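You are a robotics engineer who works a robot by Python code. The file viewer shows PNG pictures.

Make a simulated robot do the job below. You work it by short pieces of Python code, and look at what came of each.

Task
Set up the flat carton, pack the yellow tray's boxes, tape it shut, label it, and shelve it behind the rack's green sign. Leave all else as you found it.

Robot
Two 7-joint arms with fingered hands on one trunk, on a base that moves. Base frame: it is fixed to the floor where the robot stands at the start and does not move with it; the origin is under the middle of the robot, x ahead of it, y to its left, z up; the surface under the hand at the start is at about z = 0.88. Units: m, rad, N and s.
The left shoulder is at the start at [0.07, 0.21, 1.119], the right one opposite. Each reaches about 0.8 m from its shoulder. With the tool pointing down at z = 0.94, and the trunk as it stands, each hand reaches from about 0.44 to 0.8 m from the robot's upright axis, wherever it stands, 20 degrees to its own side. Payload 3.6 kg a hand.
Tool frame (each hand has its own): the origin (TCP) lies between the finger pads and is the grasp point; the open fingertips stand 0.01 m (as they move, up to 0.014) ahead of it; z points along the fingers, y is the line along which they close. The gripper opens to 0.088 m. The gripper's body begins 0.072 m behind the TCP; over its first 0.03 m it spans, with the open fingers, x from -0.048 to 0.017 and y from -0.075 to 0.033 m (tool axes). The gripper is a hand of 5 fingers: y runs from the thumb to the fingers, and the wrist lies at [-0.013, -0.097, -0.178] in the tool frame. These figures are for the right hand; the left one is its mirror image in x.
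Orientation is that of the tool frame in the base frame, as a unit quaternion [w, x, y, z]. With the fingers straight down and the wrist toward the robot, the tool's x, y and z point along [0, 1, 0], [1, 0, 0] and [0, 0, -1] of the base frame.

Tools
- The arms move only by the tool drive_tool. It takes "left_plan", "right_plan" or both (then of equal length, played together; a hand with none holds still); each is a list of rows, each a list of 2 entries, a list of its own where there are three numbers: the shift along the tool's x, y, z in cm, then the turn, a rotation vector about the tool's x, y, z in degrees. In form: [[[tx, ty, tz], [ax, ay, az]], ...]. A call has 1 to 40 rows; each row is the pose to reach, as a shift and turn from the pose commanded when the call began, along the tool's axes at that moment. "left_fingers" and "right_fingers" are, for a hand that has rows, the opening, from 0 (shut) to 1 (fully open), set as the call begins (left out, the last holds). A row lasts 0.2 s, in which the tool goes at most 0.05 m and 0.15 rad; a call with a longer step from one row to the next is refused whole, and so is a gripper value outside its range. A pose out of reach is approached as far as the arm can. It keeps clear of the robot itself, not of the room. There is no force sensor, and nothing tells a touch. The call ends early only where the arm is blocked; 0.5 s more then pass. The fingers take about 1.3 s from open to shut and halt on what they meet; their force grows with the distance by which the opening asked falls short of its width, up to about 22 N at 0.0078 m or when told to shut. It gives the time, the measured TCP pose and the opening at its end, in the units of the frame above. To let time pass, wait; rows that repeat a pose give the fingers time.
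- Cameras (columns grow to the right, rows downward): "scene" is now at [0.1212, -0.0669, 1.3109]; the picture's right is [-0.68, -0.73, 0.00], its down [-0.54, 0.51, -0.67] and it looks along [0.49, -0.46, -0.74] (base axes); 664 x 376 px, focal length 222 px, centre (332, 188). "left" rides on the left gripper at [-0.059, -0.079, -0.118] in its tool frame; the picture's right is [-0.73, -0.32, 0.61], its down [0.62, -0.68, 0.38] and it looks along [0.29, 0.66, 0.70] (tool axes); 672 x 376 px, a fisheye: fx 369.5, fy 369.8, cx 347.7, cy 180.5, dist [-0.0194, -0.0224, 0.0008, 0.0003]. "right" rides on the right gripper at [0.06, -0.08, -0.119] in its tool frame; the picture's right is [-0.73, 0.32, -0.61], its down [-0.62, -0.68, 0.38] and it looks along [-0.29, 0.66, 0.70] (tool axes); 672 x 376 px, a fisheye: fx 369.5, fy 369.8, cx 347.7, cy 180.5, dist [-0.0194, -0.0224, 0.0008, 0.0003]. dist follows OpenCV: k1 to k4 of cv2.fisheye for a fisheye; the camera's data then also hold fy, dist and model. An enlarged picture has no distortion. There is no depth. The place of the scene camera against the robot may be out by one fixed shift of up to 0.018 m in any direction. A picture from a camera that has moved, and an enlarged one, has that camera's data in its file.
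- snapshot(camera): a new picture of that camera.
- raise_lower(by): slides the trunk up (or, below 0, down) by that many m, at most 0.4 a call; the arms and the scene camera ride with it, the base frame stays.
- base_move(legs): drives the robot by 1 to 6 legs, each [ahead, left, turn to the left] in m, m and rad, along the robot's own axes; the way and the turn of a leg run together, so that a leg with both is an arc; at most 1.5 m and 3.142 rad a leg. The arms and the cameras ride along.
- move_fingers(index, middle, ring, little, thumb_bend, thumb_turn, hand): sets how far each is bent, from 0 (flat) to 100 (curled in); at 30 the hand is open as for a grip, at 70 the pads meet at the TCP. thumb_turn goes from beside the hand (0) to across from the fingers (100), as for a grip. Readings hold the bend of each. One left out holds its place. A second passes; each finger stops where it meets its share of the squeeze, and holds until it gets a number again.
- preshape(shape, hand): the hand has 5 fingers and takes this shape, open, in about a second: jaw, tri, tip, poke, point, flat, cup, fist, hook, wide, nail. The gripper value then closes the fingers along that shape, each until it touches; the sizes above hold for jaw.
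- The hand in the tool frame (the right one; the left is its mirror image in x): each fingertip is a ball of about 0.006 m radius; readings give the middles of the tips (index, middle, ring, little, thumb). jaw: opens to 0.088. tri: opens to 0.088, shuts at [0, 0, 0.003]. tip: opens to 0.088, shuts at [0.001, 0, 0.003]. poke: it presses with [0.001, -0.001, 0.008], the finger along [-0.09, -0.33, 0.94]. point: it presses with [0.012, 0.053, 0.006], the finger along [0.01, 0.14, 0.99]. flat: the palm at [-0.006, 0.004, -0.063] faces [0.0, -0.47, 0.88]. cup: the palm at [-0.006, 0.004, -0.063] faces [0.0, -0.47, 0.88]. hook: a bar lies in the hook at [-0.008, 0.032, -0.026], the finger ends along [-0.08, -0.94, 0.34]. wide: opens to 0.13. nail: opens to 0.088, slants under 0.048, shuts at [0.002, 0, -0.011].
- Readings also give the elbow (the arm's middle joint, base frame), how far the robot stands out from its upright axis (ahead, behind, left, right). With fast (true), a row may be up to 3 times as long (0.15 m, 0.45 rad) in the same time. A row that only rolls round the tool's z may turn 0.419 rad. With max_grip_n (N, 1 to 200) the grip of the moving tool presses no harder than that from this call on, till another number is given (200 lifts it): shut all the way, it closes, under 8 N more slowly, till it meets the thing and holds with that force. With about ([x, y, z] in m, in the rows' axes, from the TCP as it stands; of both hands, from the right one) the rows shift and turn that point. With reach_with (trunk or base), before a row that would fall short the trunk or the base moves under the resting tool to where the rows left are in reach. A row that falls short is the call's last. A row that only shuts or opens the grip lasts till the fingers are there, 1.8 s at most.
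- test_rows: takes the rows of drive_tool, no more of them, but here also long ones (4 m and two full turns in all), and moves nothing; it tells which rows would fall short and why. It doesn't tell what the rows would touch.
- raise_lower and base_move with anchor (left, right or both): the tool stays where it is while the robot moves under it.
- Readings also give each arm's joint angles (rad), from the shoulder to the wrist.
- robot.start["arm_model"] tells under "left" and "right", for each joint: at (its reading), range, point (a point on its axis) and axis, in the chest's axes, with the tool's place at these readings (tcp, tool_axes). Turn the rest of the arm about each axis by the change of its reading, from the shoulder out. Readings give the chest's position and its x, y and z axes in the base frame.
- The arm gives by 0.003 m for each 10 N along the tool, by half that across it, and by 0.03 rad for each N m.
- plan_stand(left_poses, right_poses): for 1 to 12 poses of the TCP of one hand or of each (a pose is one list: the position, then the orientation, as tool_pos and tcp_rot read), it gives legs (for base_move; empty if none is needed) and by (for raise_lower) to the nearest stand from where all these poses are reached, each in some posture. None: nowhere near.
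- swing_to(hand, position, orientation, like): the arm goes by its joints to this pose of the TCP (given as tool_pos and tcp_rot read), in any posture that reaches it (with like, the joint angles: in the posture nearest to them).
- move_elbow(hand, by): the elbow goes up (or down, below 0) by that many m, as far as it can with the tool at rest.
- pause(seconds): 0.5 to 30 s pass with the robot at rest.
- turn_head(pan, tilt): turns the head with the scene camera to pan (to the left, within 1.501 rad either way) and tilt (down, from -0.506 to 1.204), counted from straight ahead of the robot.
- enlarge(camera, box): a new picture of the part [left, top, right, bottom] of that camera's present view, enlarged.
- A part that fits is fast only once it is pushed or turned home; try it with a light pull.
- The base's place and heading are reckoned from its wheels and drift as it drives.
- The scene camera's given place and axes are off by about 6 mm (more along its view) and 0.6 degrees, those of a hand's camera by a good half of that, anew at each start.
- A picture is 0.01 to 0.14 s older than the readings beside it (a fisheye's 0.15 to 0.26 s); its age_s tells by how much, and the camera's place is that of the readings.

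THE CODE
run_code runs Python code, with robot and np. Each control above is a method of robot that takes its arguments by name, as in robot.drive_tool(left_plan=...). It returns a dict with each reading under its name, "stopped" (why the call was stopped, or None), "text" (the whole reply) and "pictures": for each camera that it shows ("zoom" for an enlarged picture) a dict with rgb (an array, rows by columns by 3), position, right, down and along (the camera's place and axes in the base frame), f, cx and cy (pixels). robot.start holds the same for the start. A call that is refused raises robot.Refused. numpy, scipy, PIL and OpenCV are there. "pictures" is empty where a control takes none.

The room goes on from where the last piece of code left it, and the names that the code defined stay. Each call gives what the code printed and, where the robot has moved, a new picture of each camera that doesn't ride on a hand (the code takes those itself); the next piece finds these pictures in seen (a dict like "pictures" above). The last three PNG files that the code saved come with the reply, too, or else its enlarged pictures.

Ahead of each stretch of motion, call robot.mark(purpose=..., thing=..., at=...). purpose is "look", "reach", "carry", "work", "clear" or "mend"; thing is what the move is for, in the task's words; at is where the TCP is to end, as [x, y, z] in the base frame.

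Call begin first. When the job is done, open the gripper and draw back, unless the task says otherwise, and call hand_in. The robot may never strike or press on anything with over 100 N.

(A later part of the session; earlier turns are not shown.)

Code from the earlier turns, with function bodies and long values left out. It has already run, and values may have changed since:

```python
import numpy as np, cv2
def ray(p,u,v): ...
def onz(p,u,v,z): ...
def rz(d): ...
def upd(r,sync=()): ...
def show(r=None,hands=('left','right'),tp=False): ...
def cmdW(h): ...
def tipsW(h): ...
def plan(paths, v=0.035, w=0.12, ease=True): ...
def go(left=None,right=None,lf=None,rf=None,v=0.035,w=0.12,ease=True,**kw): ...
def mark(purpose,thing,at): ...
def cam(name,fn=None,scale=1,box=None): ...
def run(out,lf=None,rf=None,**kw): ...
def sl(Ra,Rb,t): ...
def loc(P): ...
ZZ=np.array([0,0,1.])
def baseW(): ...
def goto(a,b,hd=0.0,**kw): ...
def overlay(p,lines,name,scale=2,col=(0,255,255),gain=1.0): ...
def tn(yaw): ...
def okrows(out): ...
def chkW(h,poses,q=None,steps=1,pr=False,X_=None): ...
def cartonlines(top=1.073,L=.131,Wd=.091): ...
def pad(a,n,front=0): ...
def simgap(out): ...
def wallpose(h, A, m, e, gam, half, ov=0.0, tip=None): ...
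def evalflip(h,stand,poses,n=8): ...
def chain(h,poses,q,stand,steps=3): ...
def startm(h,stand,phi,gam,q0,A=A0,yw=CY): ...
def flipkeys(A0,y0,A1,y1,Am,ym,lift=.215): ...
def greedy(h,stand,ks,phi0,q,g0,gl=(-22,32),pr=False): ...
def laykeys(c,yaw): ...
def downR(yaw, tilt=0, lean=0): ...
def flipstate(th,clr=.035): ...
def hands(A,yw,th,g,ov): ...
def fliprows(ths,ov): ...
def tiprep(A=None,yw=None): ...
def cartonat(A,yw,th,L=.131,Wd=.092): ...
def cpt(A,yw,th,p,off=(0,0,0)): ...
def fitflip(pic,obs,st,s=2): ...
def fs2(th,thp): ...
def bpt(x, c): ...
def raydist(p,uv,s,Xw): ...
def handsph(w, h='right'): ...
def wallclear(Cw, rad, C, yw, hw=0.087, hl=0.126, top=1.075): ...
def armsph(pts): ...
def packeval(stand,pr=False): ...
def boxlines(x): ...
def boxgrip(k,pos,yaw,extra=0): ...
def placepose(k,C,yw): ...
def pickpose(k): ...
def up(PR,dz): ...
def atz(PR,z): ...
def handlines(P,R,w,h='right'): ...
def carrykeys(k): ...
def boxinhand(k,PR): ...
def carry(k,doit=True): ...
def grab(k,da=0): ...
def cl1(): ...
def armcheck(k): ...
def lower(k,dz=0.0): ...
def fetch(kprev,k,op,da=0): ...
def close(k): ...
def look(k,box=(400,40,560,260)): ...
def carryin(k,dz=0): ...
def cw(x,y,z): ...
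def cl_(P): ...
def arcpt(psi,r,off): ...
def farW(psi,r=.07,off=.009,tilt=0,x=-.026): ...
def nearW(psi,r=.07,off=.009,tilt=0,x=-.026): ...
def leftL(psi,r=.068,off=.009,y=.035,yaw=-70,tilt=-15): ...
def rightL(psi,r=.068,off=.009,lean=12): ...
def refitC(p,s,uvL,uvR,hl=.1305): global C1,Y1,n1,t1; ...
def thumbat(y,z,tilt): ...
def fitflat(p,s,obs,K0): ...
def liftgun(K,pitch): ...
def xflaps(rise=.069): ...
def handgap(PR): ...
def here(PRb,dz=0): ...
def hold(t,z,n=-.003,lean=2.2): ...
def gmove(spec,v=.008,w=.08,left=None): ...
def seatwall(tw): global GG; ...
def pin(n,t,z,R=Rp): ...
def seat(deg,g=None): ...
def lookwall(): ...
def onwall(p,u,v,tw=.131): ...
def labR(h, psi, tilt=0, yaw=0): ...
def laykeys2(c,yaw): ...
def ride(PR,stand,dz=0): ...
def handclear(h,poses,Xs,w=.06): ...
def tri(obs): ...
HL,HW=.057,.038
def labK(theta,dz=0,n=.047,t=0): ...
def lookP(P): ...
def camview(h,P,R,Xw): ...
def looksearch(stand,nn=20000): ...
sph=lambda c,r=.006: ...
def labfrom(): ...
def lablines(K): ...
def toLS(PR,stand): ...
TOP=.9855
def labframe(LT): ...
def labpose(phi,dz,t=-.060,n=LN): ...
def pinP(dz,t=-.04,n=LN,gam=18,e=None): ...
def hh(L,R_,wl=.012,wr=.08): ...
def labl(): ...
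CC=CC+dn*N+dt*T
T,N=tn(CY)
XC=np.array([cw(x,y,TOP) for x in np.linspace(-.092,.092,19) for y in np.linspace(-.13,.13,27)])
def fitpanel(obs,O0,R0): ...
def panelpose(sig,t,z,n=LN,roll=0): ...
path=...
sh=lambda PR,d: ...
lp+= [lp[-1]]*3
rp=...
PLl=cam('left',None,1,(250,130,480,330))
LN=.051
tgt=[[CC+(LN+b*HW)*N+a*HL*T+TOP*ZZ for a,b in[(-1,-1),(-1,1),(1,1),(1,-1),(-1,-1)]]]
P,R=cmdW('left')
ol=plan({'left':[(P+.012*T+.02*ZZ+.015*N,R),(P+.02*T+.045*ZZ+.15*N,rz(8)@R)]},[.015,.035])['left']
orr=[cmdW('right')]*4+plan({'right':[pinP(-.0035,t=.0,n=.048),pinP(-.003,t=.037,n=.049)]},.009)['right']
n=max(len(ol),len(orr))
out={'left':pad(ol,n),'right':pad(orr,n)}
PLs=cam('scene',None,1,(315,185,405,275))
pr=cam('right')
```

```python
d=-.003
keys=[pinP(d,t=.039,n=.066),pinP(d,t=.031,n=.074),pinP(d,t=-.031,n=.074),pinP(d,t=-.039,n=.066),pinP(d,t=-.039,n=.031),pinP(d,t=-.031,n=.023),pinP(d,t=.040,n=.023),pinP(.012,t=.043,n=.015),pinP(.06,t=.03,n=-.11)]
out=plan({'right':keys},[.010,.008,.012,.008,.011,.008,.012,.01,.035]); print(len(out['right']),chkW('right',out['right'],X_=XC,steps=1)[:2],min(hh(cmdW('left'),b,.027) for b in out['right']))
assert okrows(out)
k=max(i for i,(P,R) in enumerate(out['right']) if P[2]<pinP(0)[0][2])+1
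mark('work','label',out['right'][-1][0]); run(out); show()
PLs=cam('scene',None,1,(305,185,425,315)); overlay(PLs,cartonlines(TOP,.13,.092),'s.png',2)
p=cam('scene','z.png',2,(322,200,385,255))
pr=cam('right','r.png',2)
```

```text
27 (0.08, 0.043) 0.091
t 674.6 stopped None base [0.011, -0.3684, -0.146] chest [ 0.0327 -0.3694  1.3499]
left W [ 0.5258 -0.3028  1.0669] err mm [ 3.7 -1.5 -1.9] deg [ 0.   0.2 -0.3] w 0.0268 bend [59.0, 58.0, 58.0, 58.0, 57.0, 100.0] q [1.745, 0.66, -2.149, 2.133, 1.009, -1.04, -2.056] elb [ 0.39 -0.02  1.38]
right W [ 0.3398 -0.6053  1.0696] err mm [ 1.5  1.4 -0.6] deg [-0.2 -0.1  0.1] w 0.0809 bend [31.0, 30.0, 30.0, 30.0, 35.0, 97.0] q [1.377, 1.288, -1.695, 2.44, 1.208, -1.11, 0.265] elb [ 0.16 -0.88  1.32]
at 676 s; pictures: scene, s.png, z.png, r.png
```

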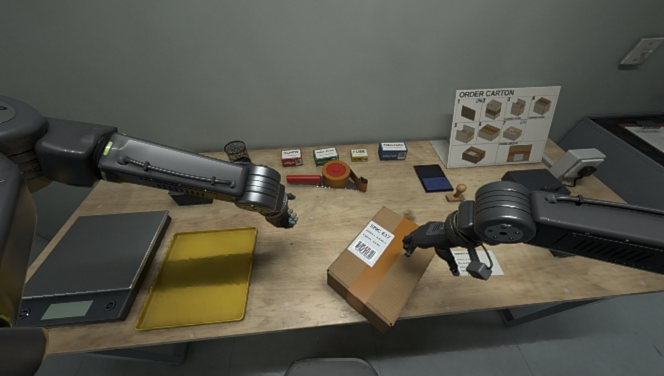

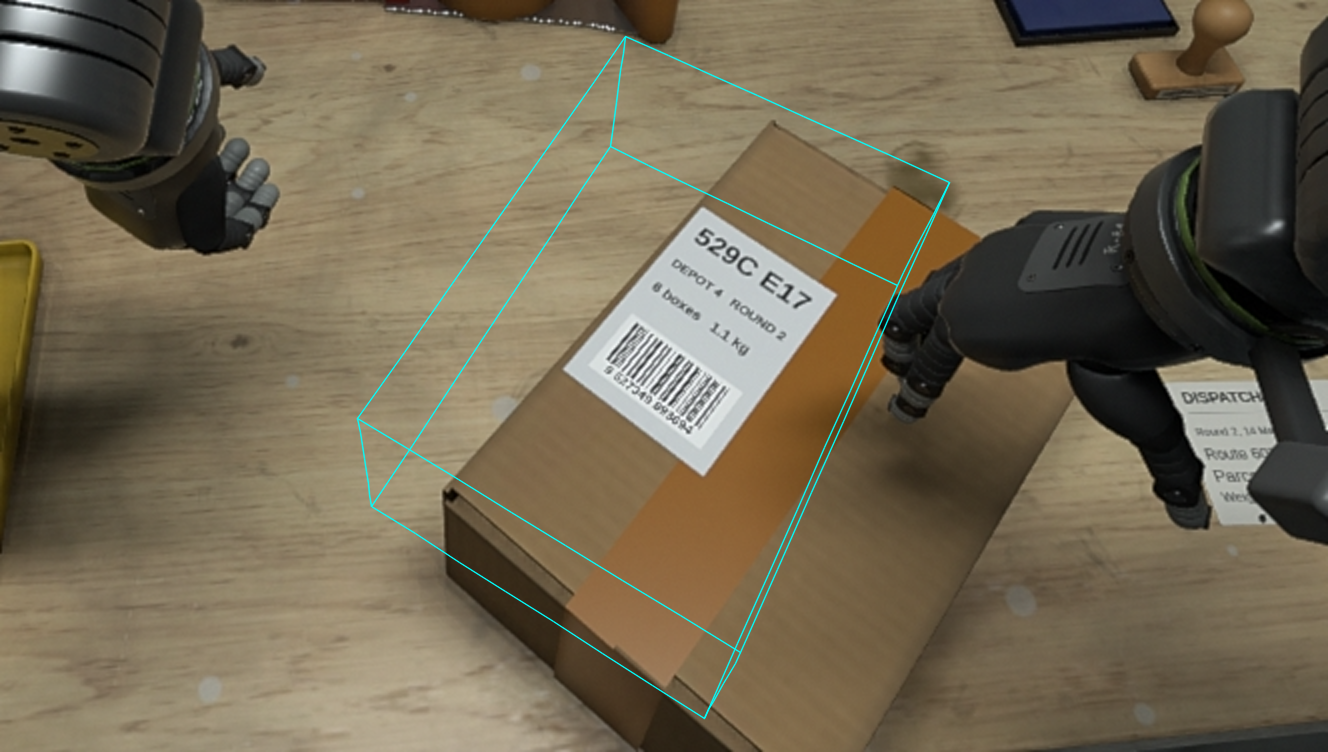

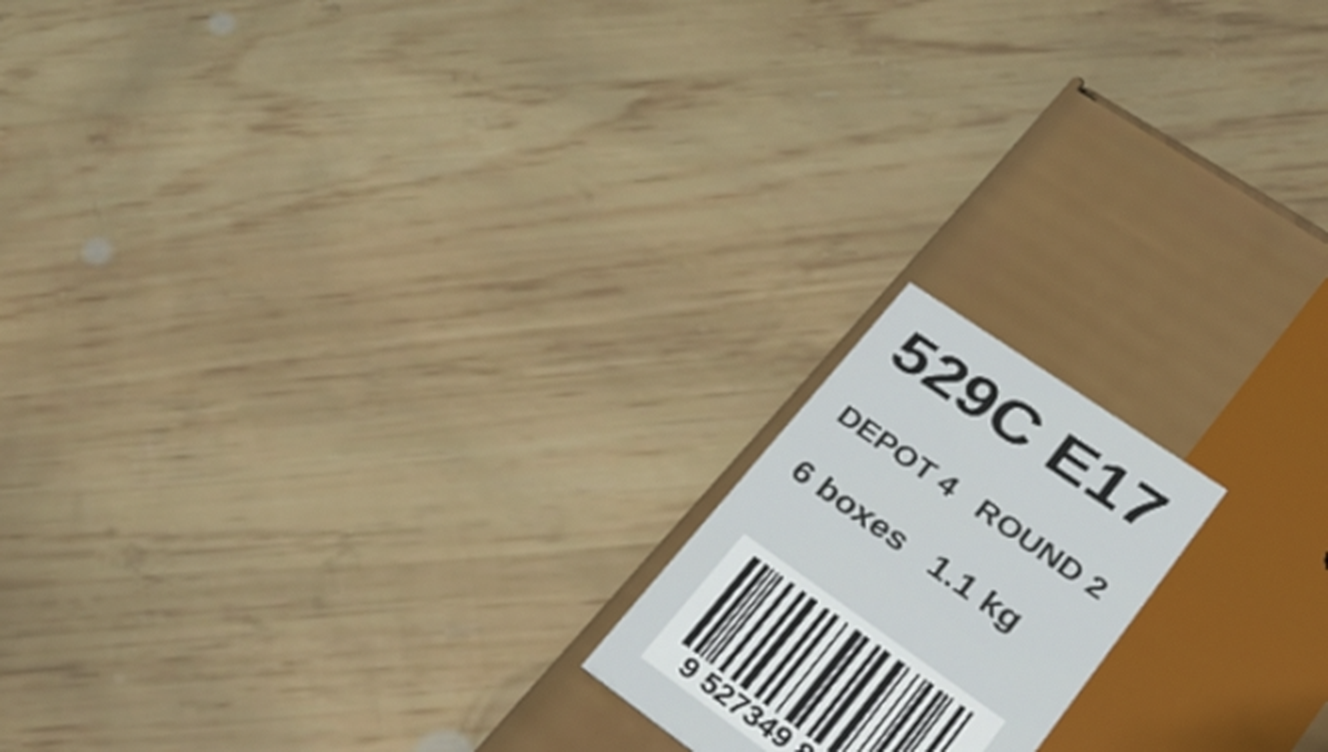

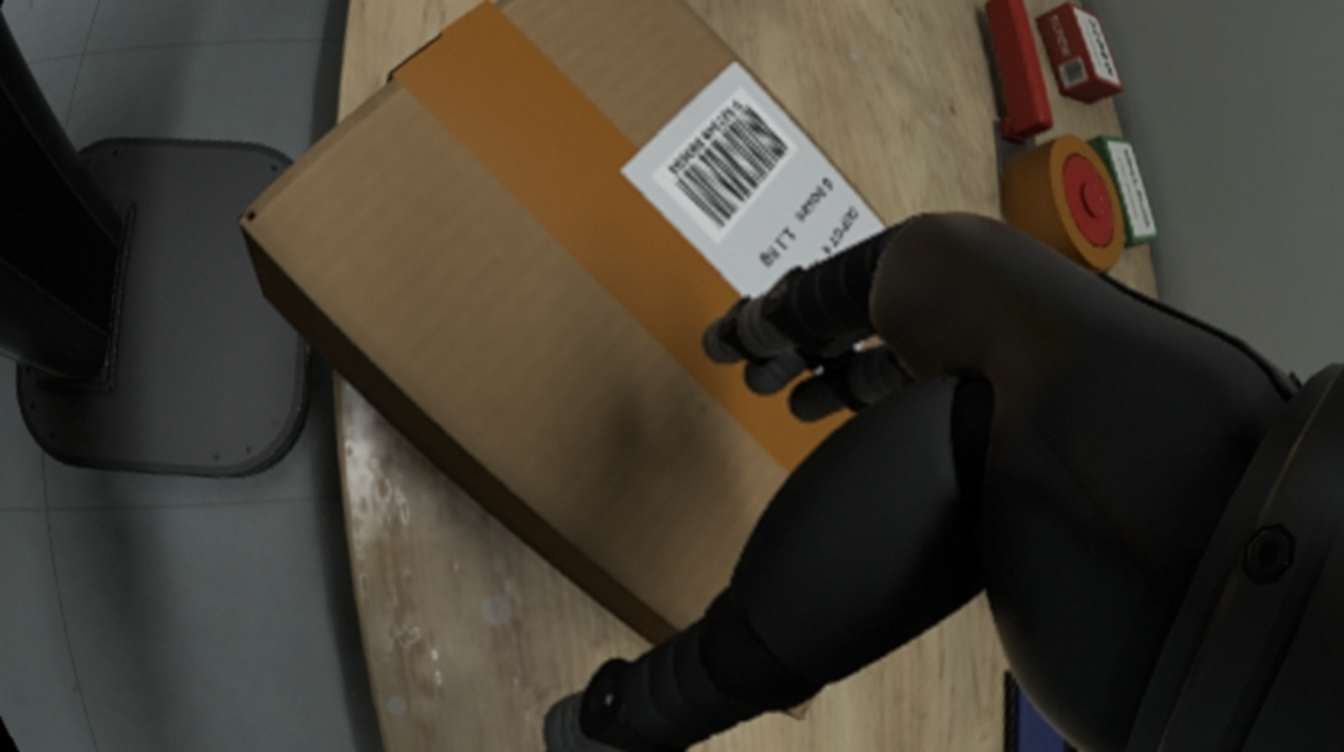

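```python
c=[onz(PLs,u/2,v/2,TOP+.0015) for u,v in[(563,369),(702,207),(837,294),(704,476)]]; print([x.round(4) for x in c])
ax=(c[1]+c[2]-c[0]-c[3]); hd=np.degrees(np.arctan2(ax[1],ax[0])); print('heading',hd,'size',np.linalg.norm(c[0]-c[1]),np.linalg.norm(c[1]-c[2]))
tp=[onz(PLs,u/2,v/2,TOP+.001) for u,v in[(891,188),(566,607),(667,686)]]; ax=tp[0]-tp[1]; hd2=np.degrees(np.arctan2(ax[1],ax[0])); print(hd2)
CY=hd2+90; T,N=tn(CY); CC=((tp[0]+tp[1])/2-.024*N)*[1,1,0]; C1=CC.copy(); Y1=CY; print(CC,CY,[ (loc(x)-[0,0,TOP]).round(4) for x in c])
XC=np.array([cw(x,y,TOP) for x in np.linspace(-.092,.092,19) for y in np.linspace(-.13,.13,27)])
p=cam('scene',None,1,(305,190,445,340)); overlay(p,cartonlines(TOP,.13,.092),'s.png',2)
print([ (CC+a*.092*N+b*.13*T).round(3) for a in(-1,1) for b in(-1,1)])
```

```text
[array([ 0.4244, -0.4455,  0.987 ]), array([ 0.5043, -0.5259,  0.987 ]), array([ 0.4512, -0.5799,  0.987 ]), array([ 0.3705, -0.4994,  0.987 ])]
heading -45.04129687520718 size 0.1133377534633928 0.07575258879753734
-45.78385909330672
[ 0.3981 -0.5451  0.    ] 44.21614090669328 [array([0.0883, 0.053 , 0.0015]), array([ 0.0896, -0.0603,  0.0015]), array([ 0.0138, -0.062 ,  0.0015]), array([0.0121, 0.052 , 0.0015])]
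[array([ 0.423, -0.702,  0.   ]), array([ 0.241, -0.516,  0.   ]), array([ 0.555, -0.574,  0.   ]), array([ 0.373, -0.388,  0.   ])]
at 678 s; pictures: s.png
```

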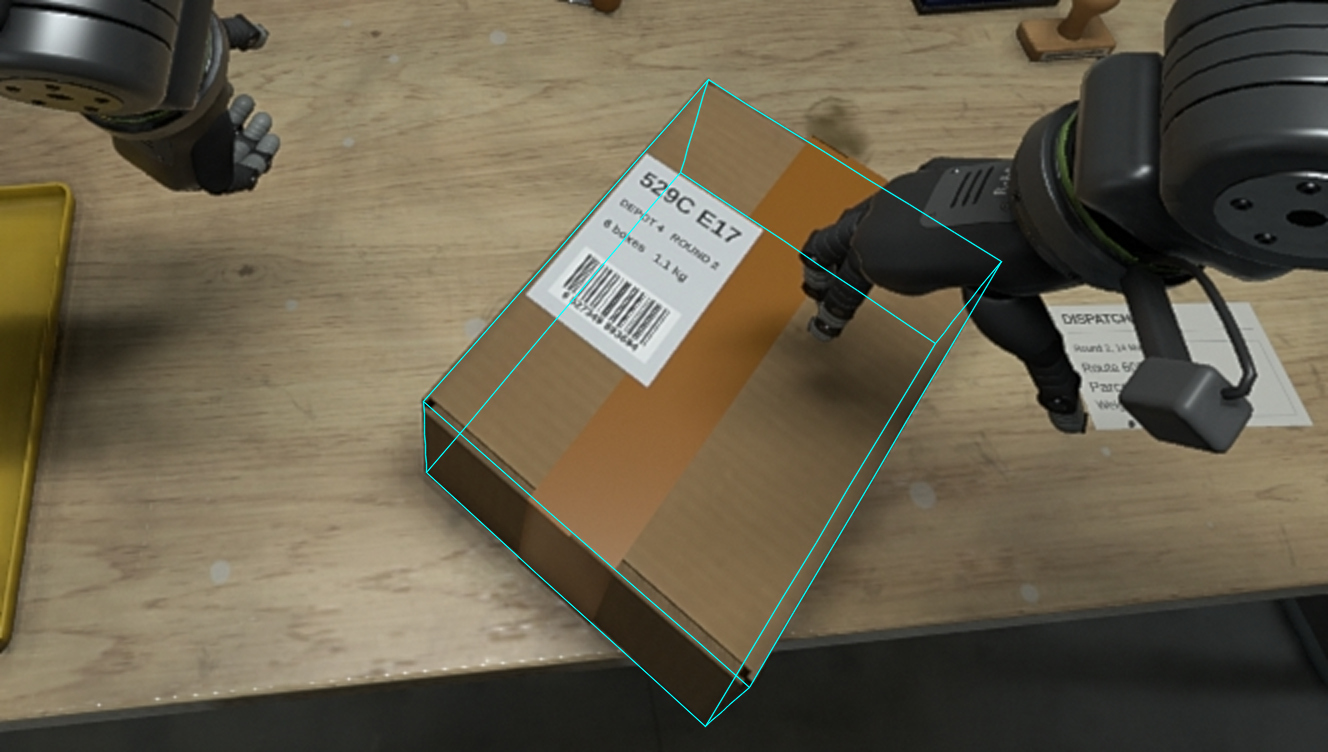

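```python
e_=rz(3)@N; PP=lambda dz,t,n:pinP(dz,t=t,n=n,e=e_)
keys=[PP(.03,-.034,.04)]; vs=[.03]
for t,n in[(-.043,.049),(-.043,.0235),(-.004,.0235),(.034,.0235)]:
    keys+=[PP(.005,t,n),PP(-.0035,t,n),PP(-.0036,t,n),PP(.006,t,n)]; vs+=[.02,.0045,.0001,.009]
rows=[]; last=cmdW('right')
def seg(a,b,n): return [(a[0]+(b[0]-a[0])*f,sl(a[1],b[1],f)) for f in np.arange(1,n+1)/n]
rows=plan({'right':[keys[0],keys[1]]},[.03,.014])['right']
for i in range(4):
    a,b,c_2,d_2=keys[1+4*i:5+4*i]
    if i: rows+=seg(rows[-1],a,2)
    rows+=seg(a,b,2)+[b]+[d_2]
fin=PP(.05,-.02,-.10); rows+=seg(rows[-1],PP(.02,.03,.01),1)+seg(PP(.02,.03,.01),fin,4)
print(len(rows),chkW('right',rows,X_=XC,steps=1)[:2],min(hh(cmdW('left'),b,.027) for b in rows),okrows({'right':rows}))
assert okrows({'right':rows})
mark('work','label',keys[-2][0]); run({'right':rows}); show()
p=cam('scene',None,1,(305,190,445,340)); overlay(p,cartonlines(TOP,.13,.092),'s.png',2)
```

```text
34 (0.06, 0.042) 0.19 True
t 687.8 stopped None base [0.011, -0.3684, -0.146] chest [ 0.0329 -0.3679  1.3514]
left W [ 0.5256 -0.3031  1.0671] err mm [ 3.5 -1.8 -1.7] deg [ 0.   0.2 -0.3] w 0.0268 bend [59.0, 58.0, 58.0, 58.0, 57.0, 100.0] q [1.738, 0.658, -2.152, 2.126, 1.002, -1.037, -2.054] elb [ 0.39 -0.02  1.38]
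right W [ 0.3078 -0.659   1.0586] err mm [ 0.2  2.5 -1.6] deg [-0.2 -0.1 -0.2] w 0.0812 bend [31.0, 29.0, 30.0, 30.0, 35.0, 97.0] q [1.335, 1.532, -1.735, 2.471, 1.216, -1.019, 0.079] elb [ 0.09 -0.89  1.34]
at 688 s; pictures: scene, s.png
```

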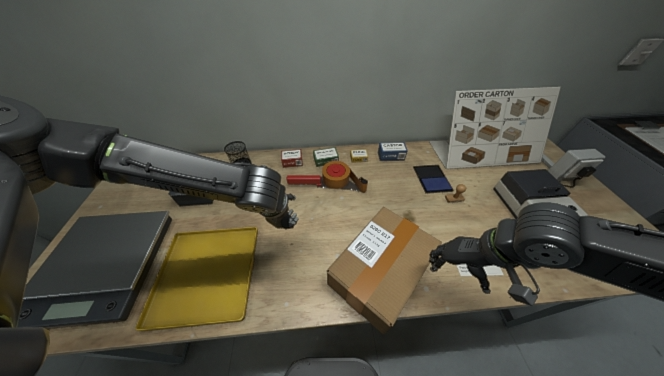

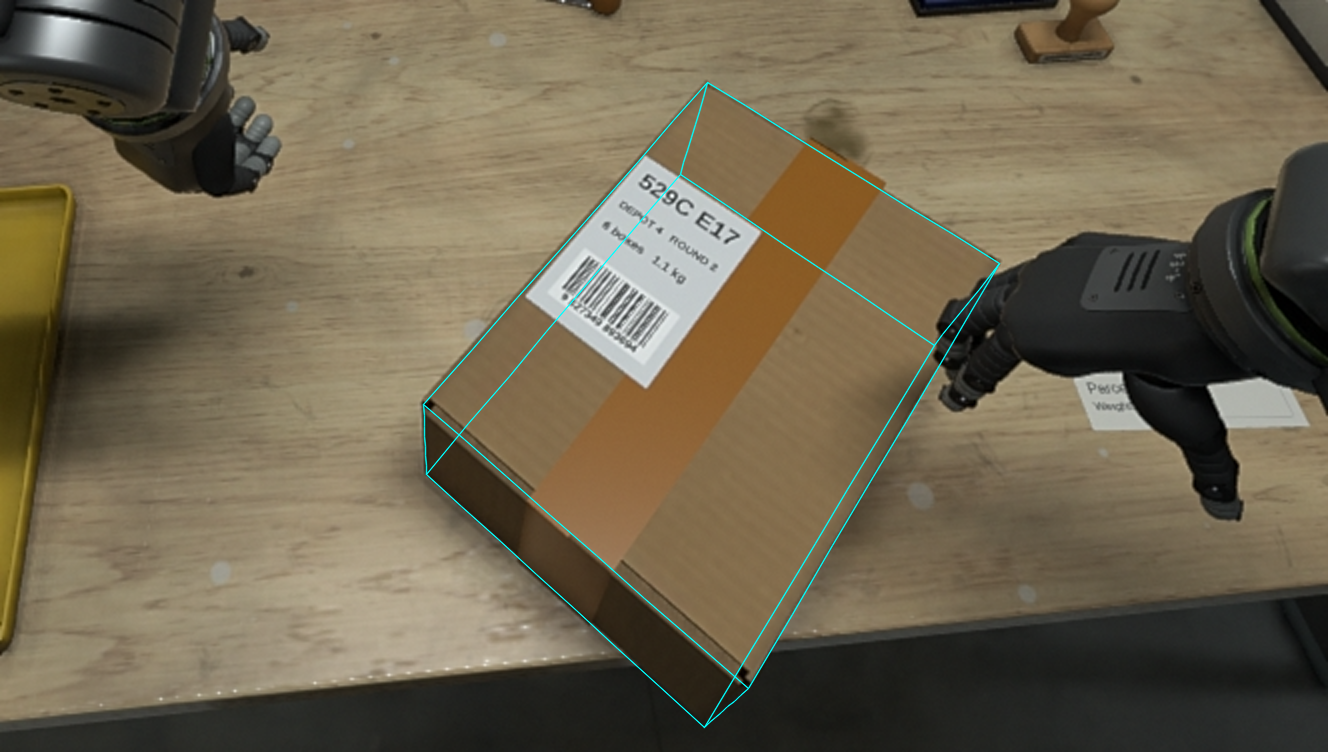

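```python
mark('look','rack',cmdW('right')[0])
upd(robot.turn_head(pan=-1.5,tilt=0.3))
PH1=cam('scene','s.png',2)
```

```text
at 690 s; pictures: scene, s.png
```

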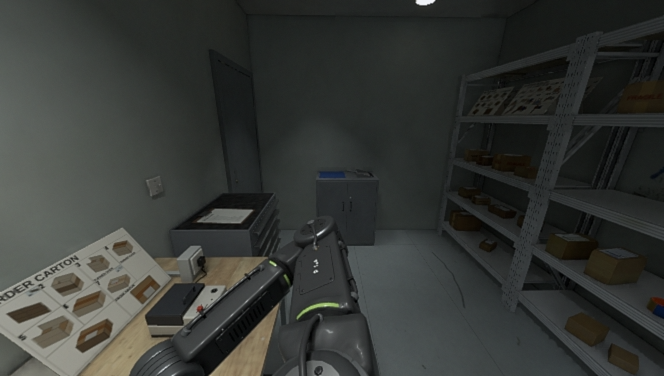

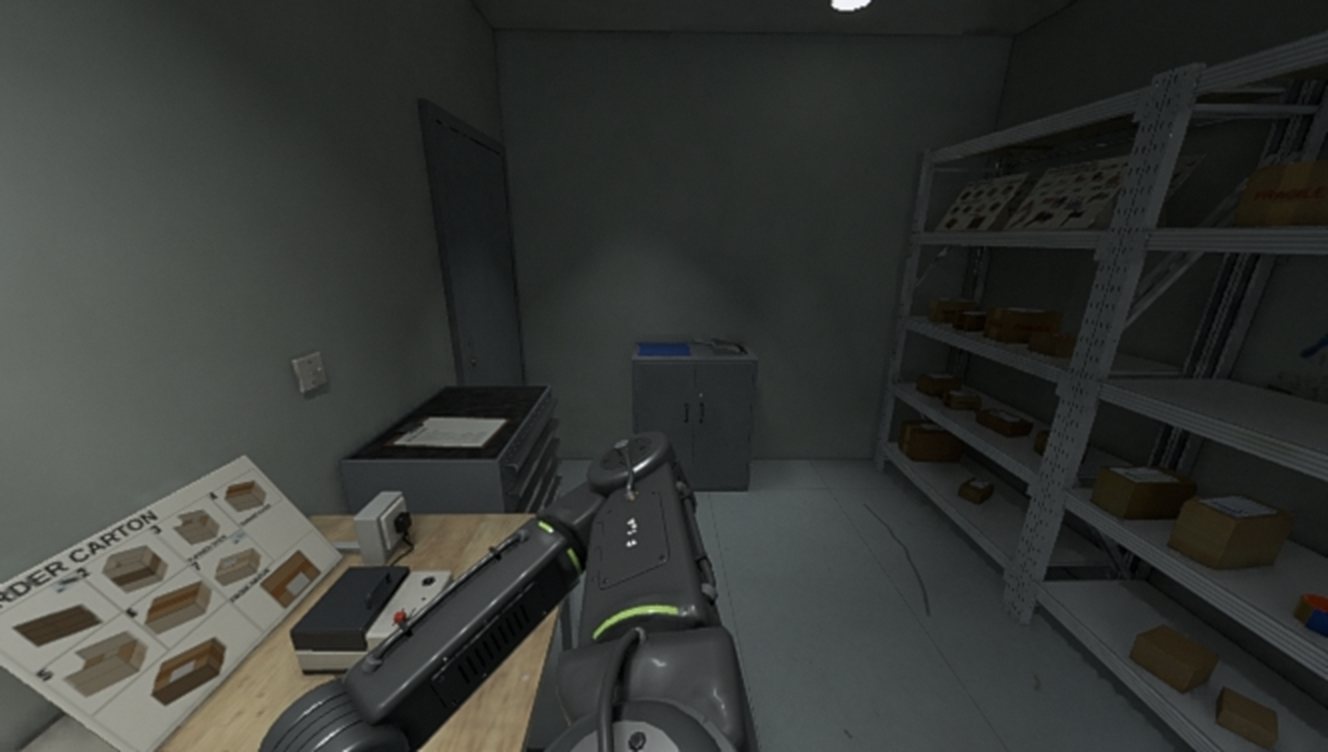

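```python
p=cam('scene',None,1,(430,60,664,376)); overlay(p,[],'a.png',2,gain=2.2)
upd(robot.turn_head(pan=1.5,tilt=0.3))
PH2=cam('scene'); overlay(PH2,[],'s.png',2,gain=1.3)
```

```text
at 696 s; pictures: scene, a.png, s.png
```

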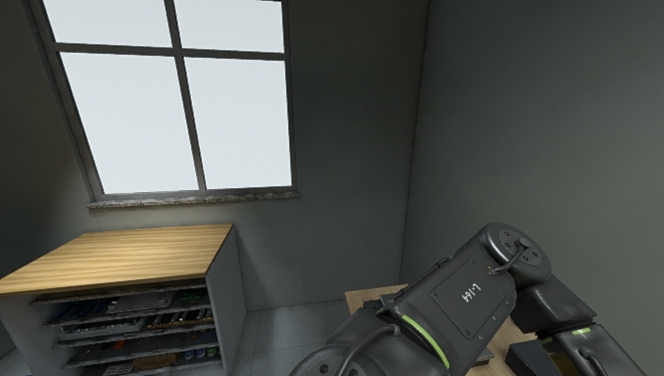

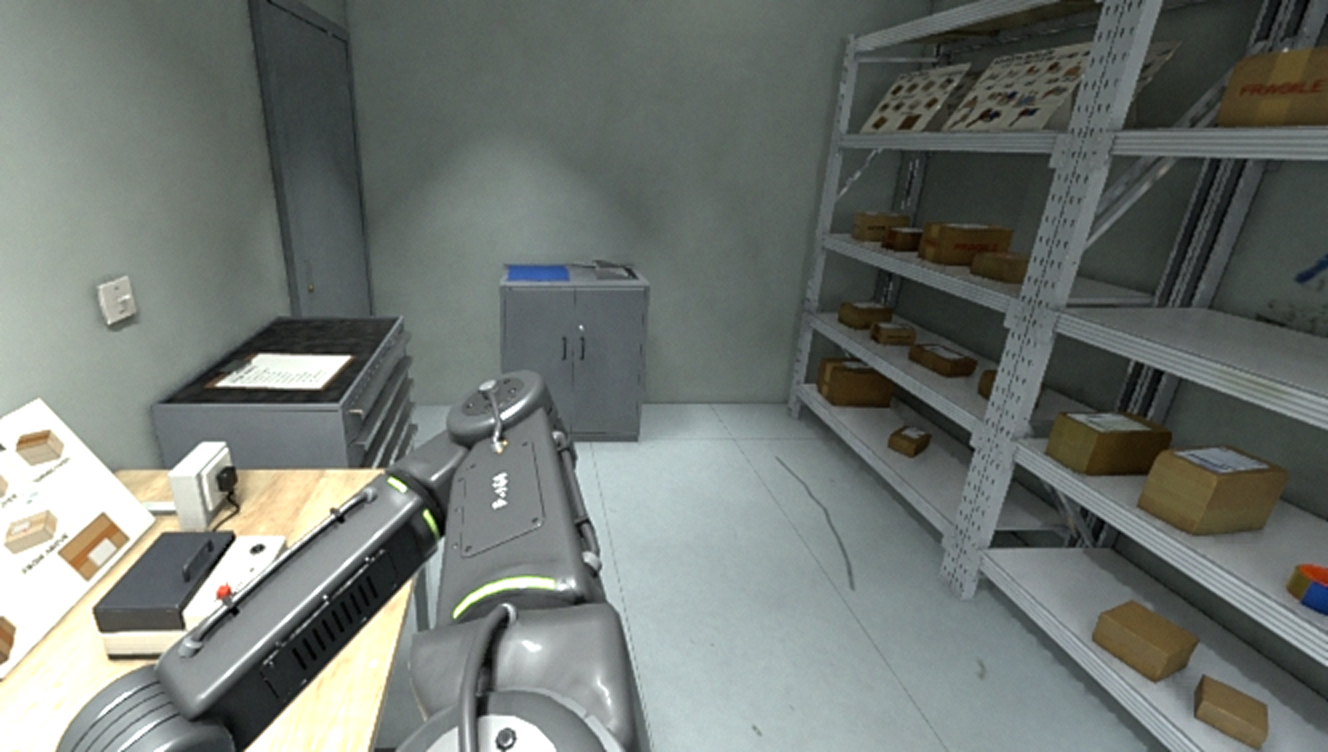

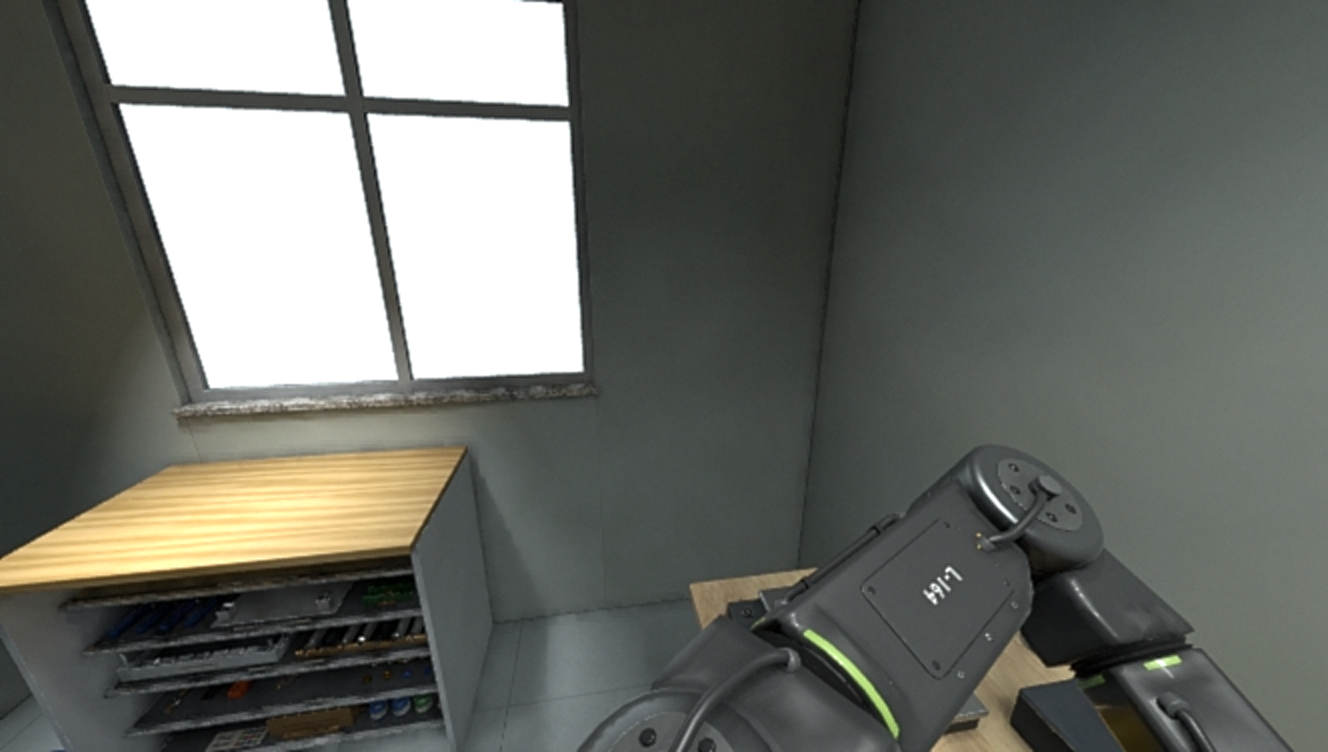

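```python
d=.53; S3=CC+d*T; hd=CY-90; print(S3,hd)
b0,h0=baseW(); cl=[]
for s in np.linspace(0,1,7):
    st=(b0[0]*(1-s)+S3[0]*s,b0[1]*(1-s)+S3[1]*s,np.degrees(h0)*(1-s)+hd*s)
    L_,R_=ride(cmdW('left'),st),ride(cmdW('right'),st); cl.append(min(handclear('left',[L_],XC,.03)+handclear('right',[R_],XC,.08))); print(L_[0].round(2),R_[0].round(2),cl[-1])
assert min(cl)>.02
mark('reach','carton',CC+.94*ZZ)
r=goto(S3[0],S3[1],np.radians(hd)); show()
mark('look','rack',cmdW('right')[0])
upd(robot.turn_head(pan=-1.5,tilt=0.3))
PH3=cam('scene'); overlay(PH3,[],'s.png',2,gain=1.6)
```

```text
[ 0.0285 -0.1652  0.    ] -45.78385909330672
[ 0.52 -0.3   1.07] [ 0.31 -0.66  1.06] 0.051
[ 0.53 -0.33  1.07] [ 0.27 -0.66  1.06] 0.06
[ 0.52 -0.35  1.07] [ 0.23 -0.65  1.06] 0.073
[ 0.51 -0.37  1.07] [ 0.19 -0.64  1.06] 0.089
[ 0.5  -0.4   1.07] [ 0.14 -0.62  1.06] 0.079
[ 0.47 -0.42  1.07] [ 0.09 -0.6   1.06] 0.065
[ 0.44 -0.43  1.07] [ 0.05 -0.57  1.06] 0.054
t 698.9 stopped None base [0.0222, -0.1661, -0.857] chest [ 0.0311 -0.1686  1.3511]
left W [ 0.4472 -0.4397  1.0671] err mm [0. 0. 0.] deg [0. 0. 0.] w 0.0268 bend [59.0, 58.0, 58.0, 58.0, 57.0, 100.0] q [1.738, 0.658, -2.152, 2.126, 1.002, -1.037, -2.054] elb [ 0.53 -0.13  1.38]
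right W [ 0.0508 -0.5672  1.0592] err mm [0. 0. 0.] deg [0. 0. 0.] w 0.0812 bend [31.0, 29.0, 30.0, 30.0, 35.0, 97.0] q [1.337, 1.531, -1.735, 2.471, 1.215, -1.023, 0.08] elb [-0.27 -0.6   1.34]
at 702 s; pictures: scene, s.png
```

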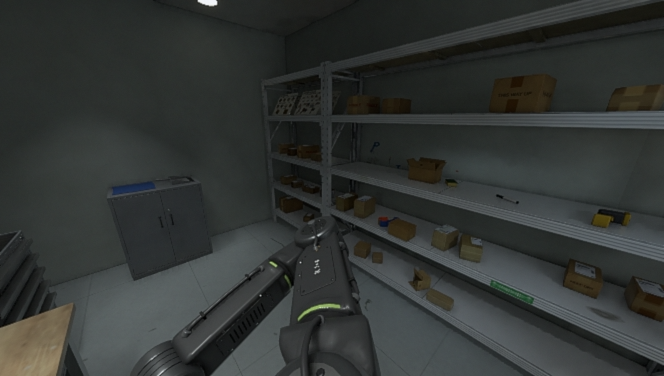

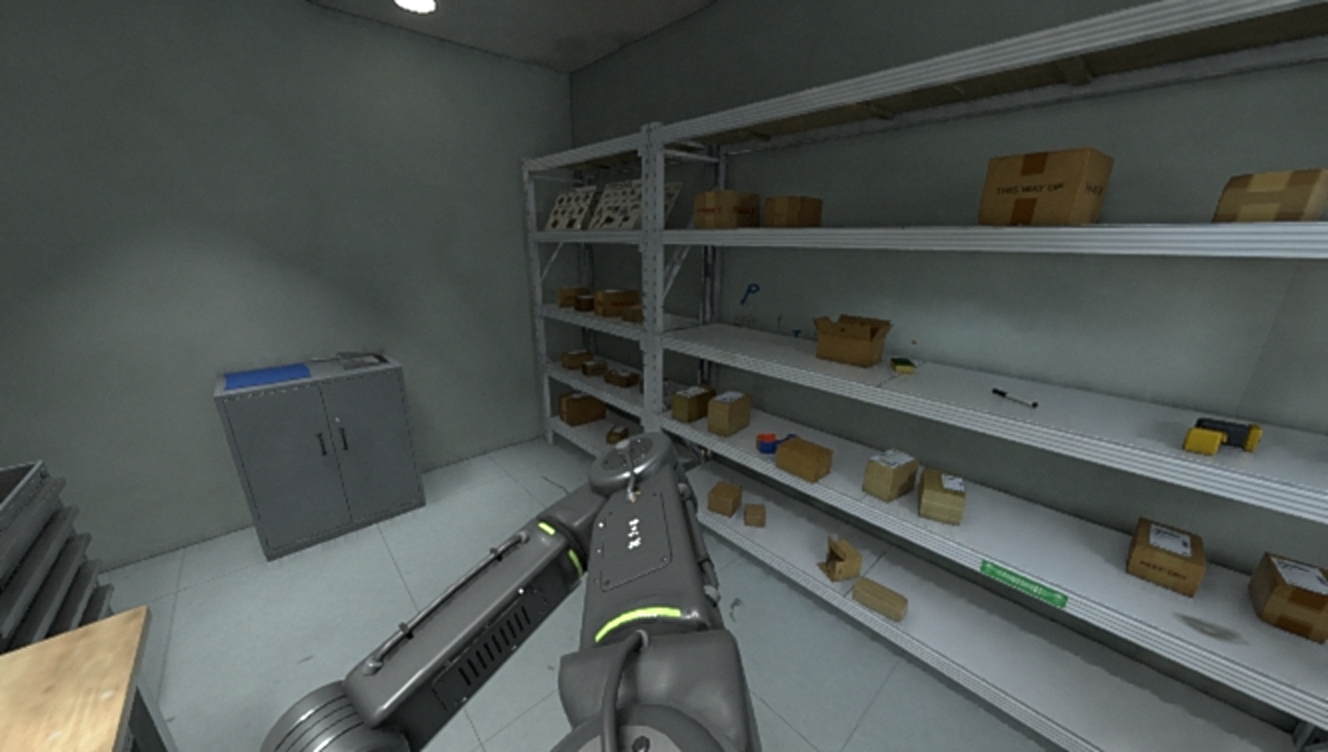

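```python
PZ1=cam('scene',None,1,(420,200,664,340)); overlay(PZ1,[],'a.png',2,gain=2.0)
PZ2=cam('scene',None,1,(480,268,545,312)); overlay(PZ2,[],'b.png',1.5,gain=2.0)
PZ3=cam('scene',None,1,(250,130,460,330)); overlay(PZ3,[],'c.png',2,gain=2.0)
print(PH1['position'],PH3['position'])
```

```text
[ 0.0787 -0.4839  1.5896] [-0.0084 -0.2837  1.5896]
at 706 s; pictures: a.png, b.png, c.png
```

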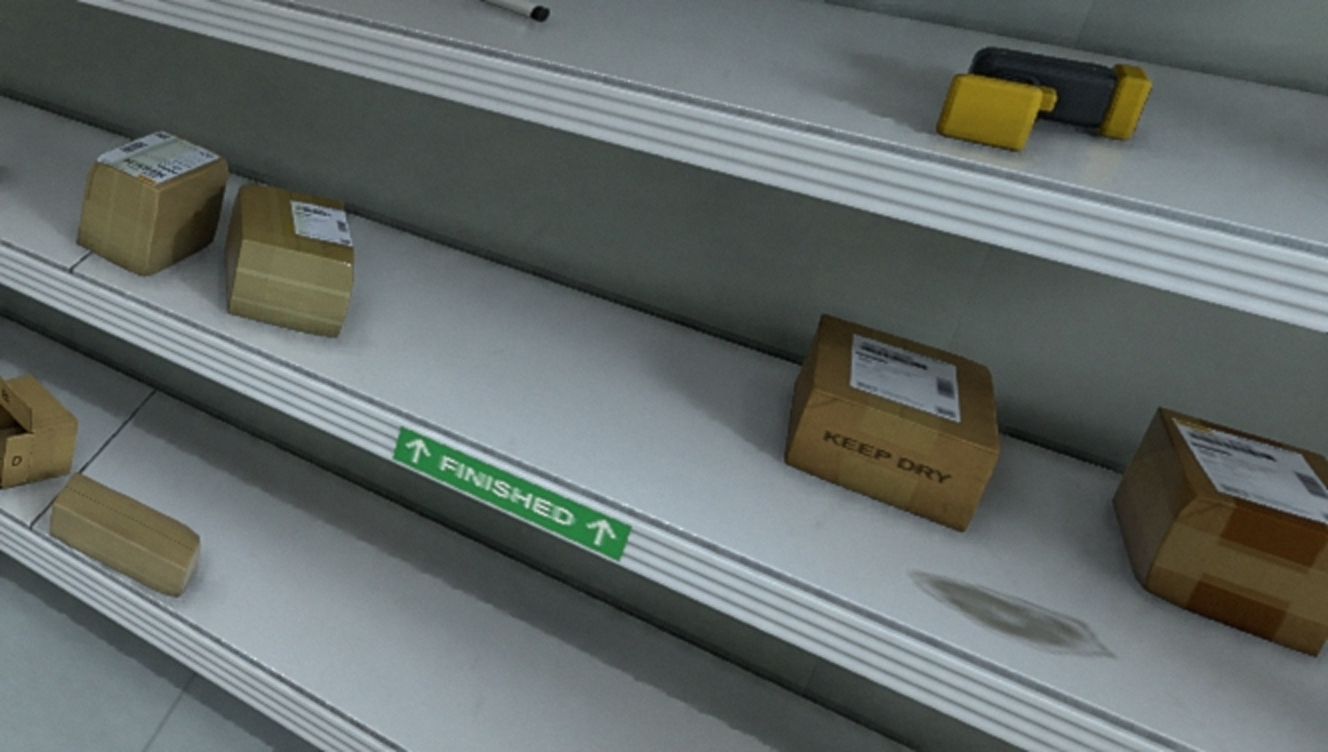

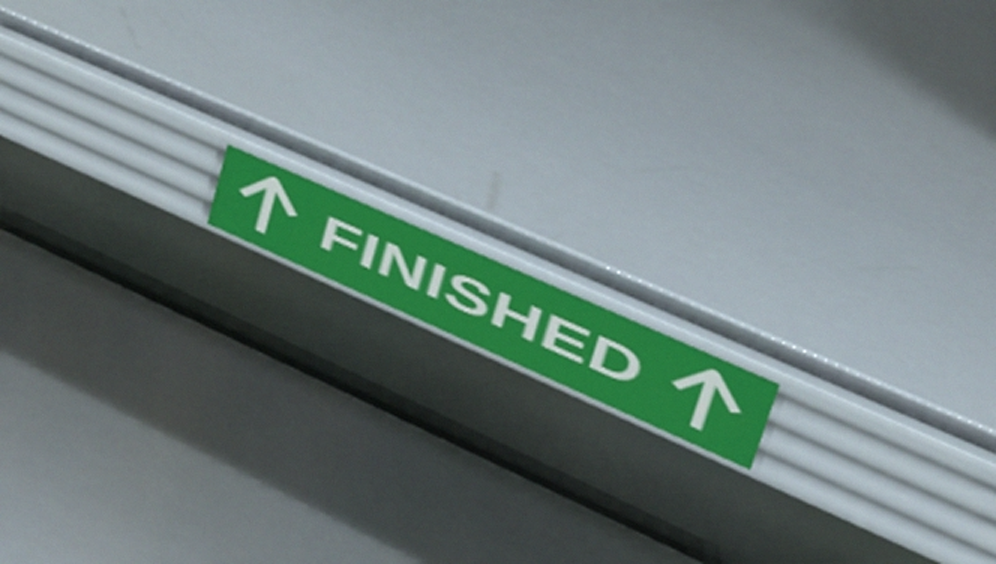

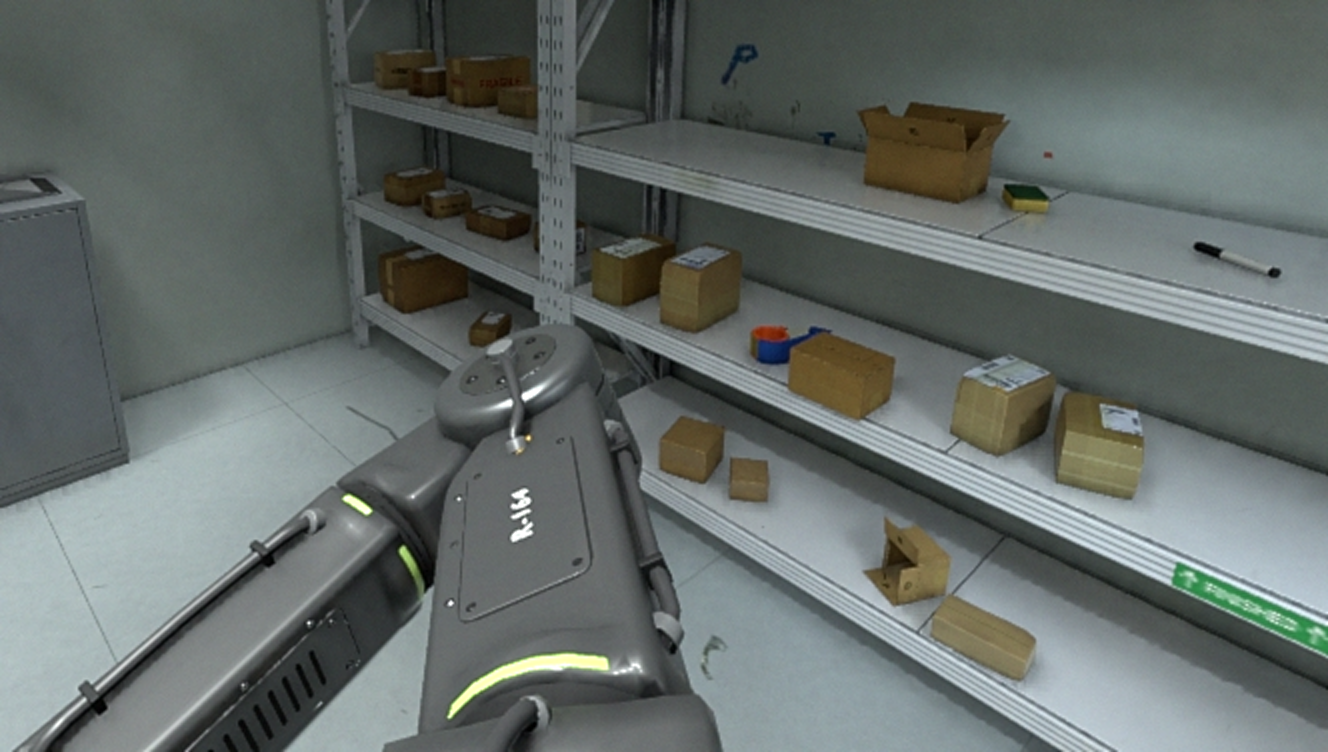

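```python
f1=onz(PH1,1012/2,618/2,0); f2=onz(PH1,876/2,468/2,0); f3=onz(PZ3,356/2,348/2,0); print(f1,f2,f3)
def onplane(p,u,v,s,a0,slope=0,b0=-1):
    o,d=ray(p,u/s,v/s); k=(a0+slope*(o[1]-b0)-o[0])/(d[0]-slope*d[1]); return o+k*d
# direction of the beams from the vanishing geometry: equal height along the beam
for slope in(-.04,-.02,0,.02,.04):
    print(slope,[onplane(PH3,u,v,2,f1[0],slope,f1[1])[2].round(3) for u,v in[(668,418),(983,560),(1328,700)]],[onplane(PZ1,u,v,2,f1[0],slope,f1[1])[2].round(3) for u,v in[(0,243),(1130,745)]],[onplane(PZ3,u,v,2,f1[0],slope,f1[1])[2].round(3) for u,v in[(575,293),(1328,612)]])
A0_=f1[0]
for nm,(u,v) in dict(signTL=(401,427),signTR=(632,526),signBL=(393,459),signBR=(620,560),shelftop=(520,470),uppertop=(700,115),upperbot=(700,180)).items(): print(nm,onplane(PZ1,u,v,2,A0_).round(3))
zs=onplane(PZ1,520,470,2,A0_)[2]
for nm,(u,v) in dict(Lfront1=(227,313),Lfront2=(338,337),Rfront1=(785,462),Rfront2=(965,530),back1=(500,258),back2=(780,352)).items(): print(nm,onz(PZ1,u/2,v/2,zs).round(3))
```

```text
[-1.4799 -1.9995  0.    ] [-1.5023 -3.3186  0.    ] [-1.4324 -3.2844  0.    ]
-0.04 [np.float64(0.661), np.float64(0.617), np.float64(0.634)] [np.float64(0.642), np.float64(0.613)] [np.float64(0.66), np.float64(0.644)]
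-0.02 [np.float64(0.662), np.float64(0.637), np.float64(0.661)] [np.float64(0.654), np.float64(0.639)] [np.float64(0.661), np.float64(0.665)]
0 [np.float64(0.663), np.float64(0.656), np.float64(0.687)] [np.float64(0.667), np.float64(0.665)] [np.float64(0.662), np.float64(0.686)]
0.02 [np.float64(0.665), np.float64(0.675), np.float64(0.713)] [np.float64(0.681), np.float64(0.69)] [np.float64(0.662), np.float64(0.707)]
0.04 [np.float64(0.666), np.float64(0.695), np.float64(0.739)] [np.float64(0.694), np.float64(0.716)] [np.float64(0.663), np.float64(0.728)]
signTL [-1.48  -0.474  0.659]
signTR [-1.48  -0.276  0.663]
signBL [-1.48  -0.473  0.615]
signBR [-1.48  -0.276  0.62 ]
shelftop [-1.48  -0.368  0.671]
uppertop [-1.48  -0.322  1.104]
upperbot [-1.48  -0.309  1.042]
Lfront1 [-1.542 -0.682  0.671]
Lfront2 [-1.593 -0.571  0.671]
Rfront1 [-1.711 -0.182  0.671]
Rfront2 [-1.715 -0.054  0.671]
back1 [-1.967 -0.48   0.671]
back2 [-1.972 -0.203  0.671]
at 706 s; pictures: none, as the robot has not moved
```

```python
mark('look','carton',cmdW('right')[0])
upd(robot.turn_head(pan=0.0,tilt=0.85))
p=cam('scene'); overlay(p,cartonlines(TOP,.13,.092),'a.png',2)
PS=cam('scene',None,1,(270,165,395,290)); overlay(PS,cartonlines(TOP,.13,.092),'s.png',2)
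pr=cam('right'); overlay(pr,cartonlines(TOP,.13,.092),'r.png',1.5)
```

```text
at 710 s; pictures: scene, a.png, s.png, r.png
```

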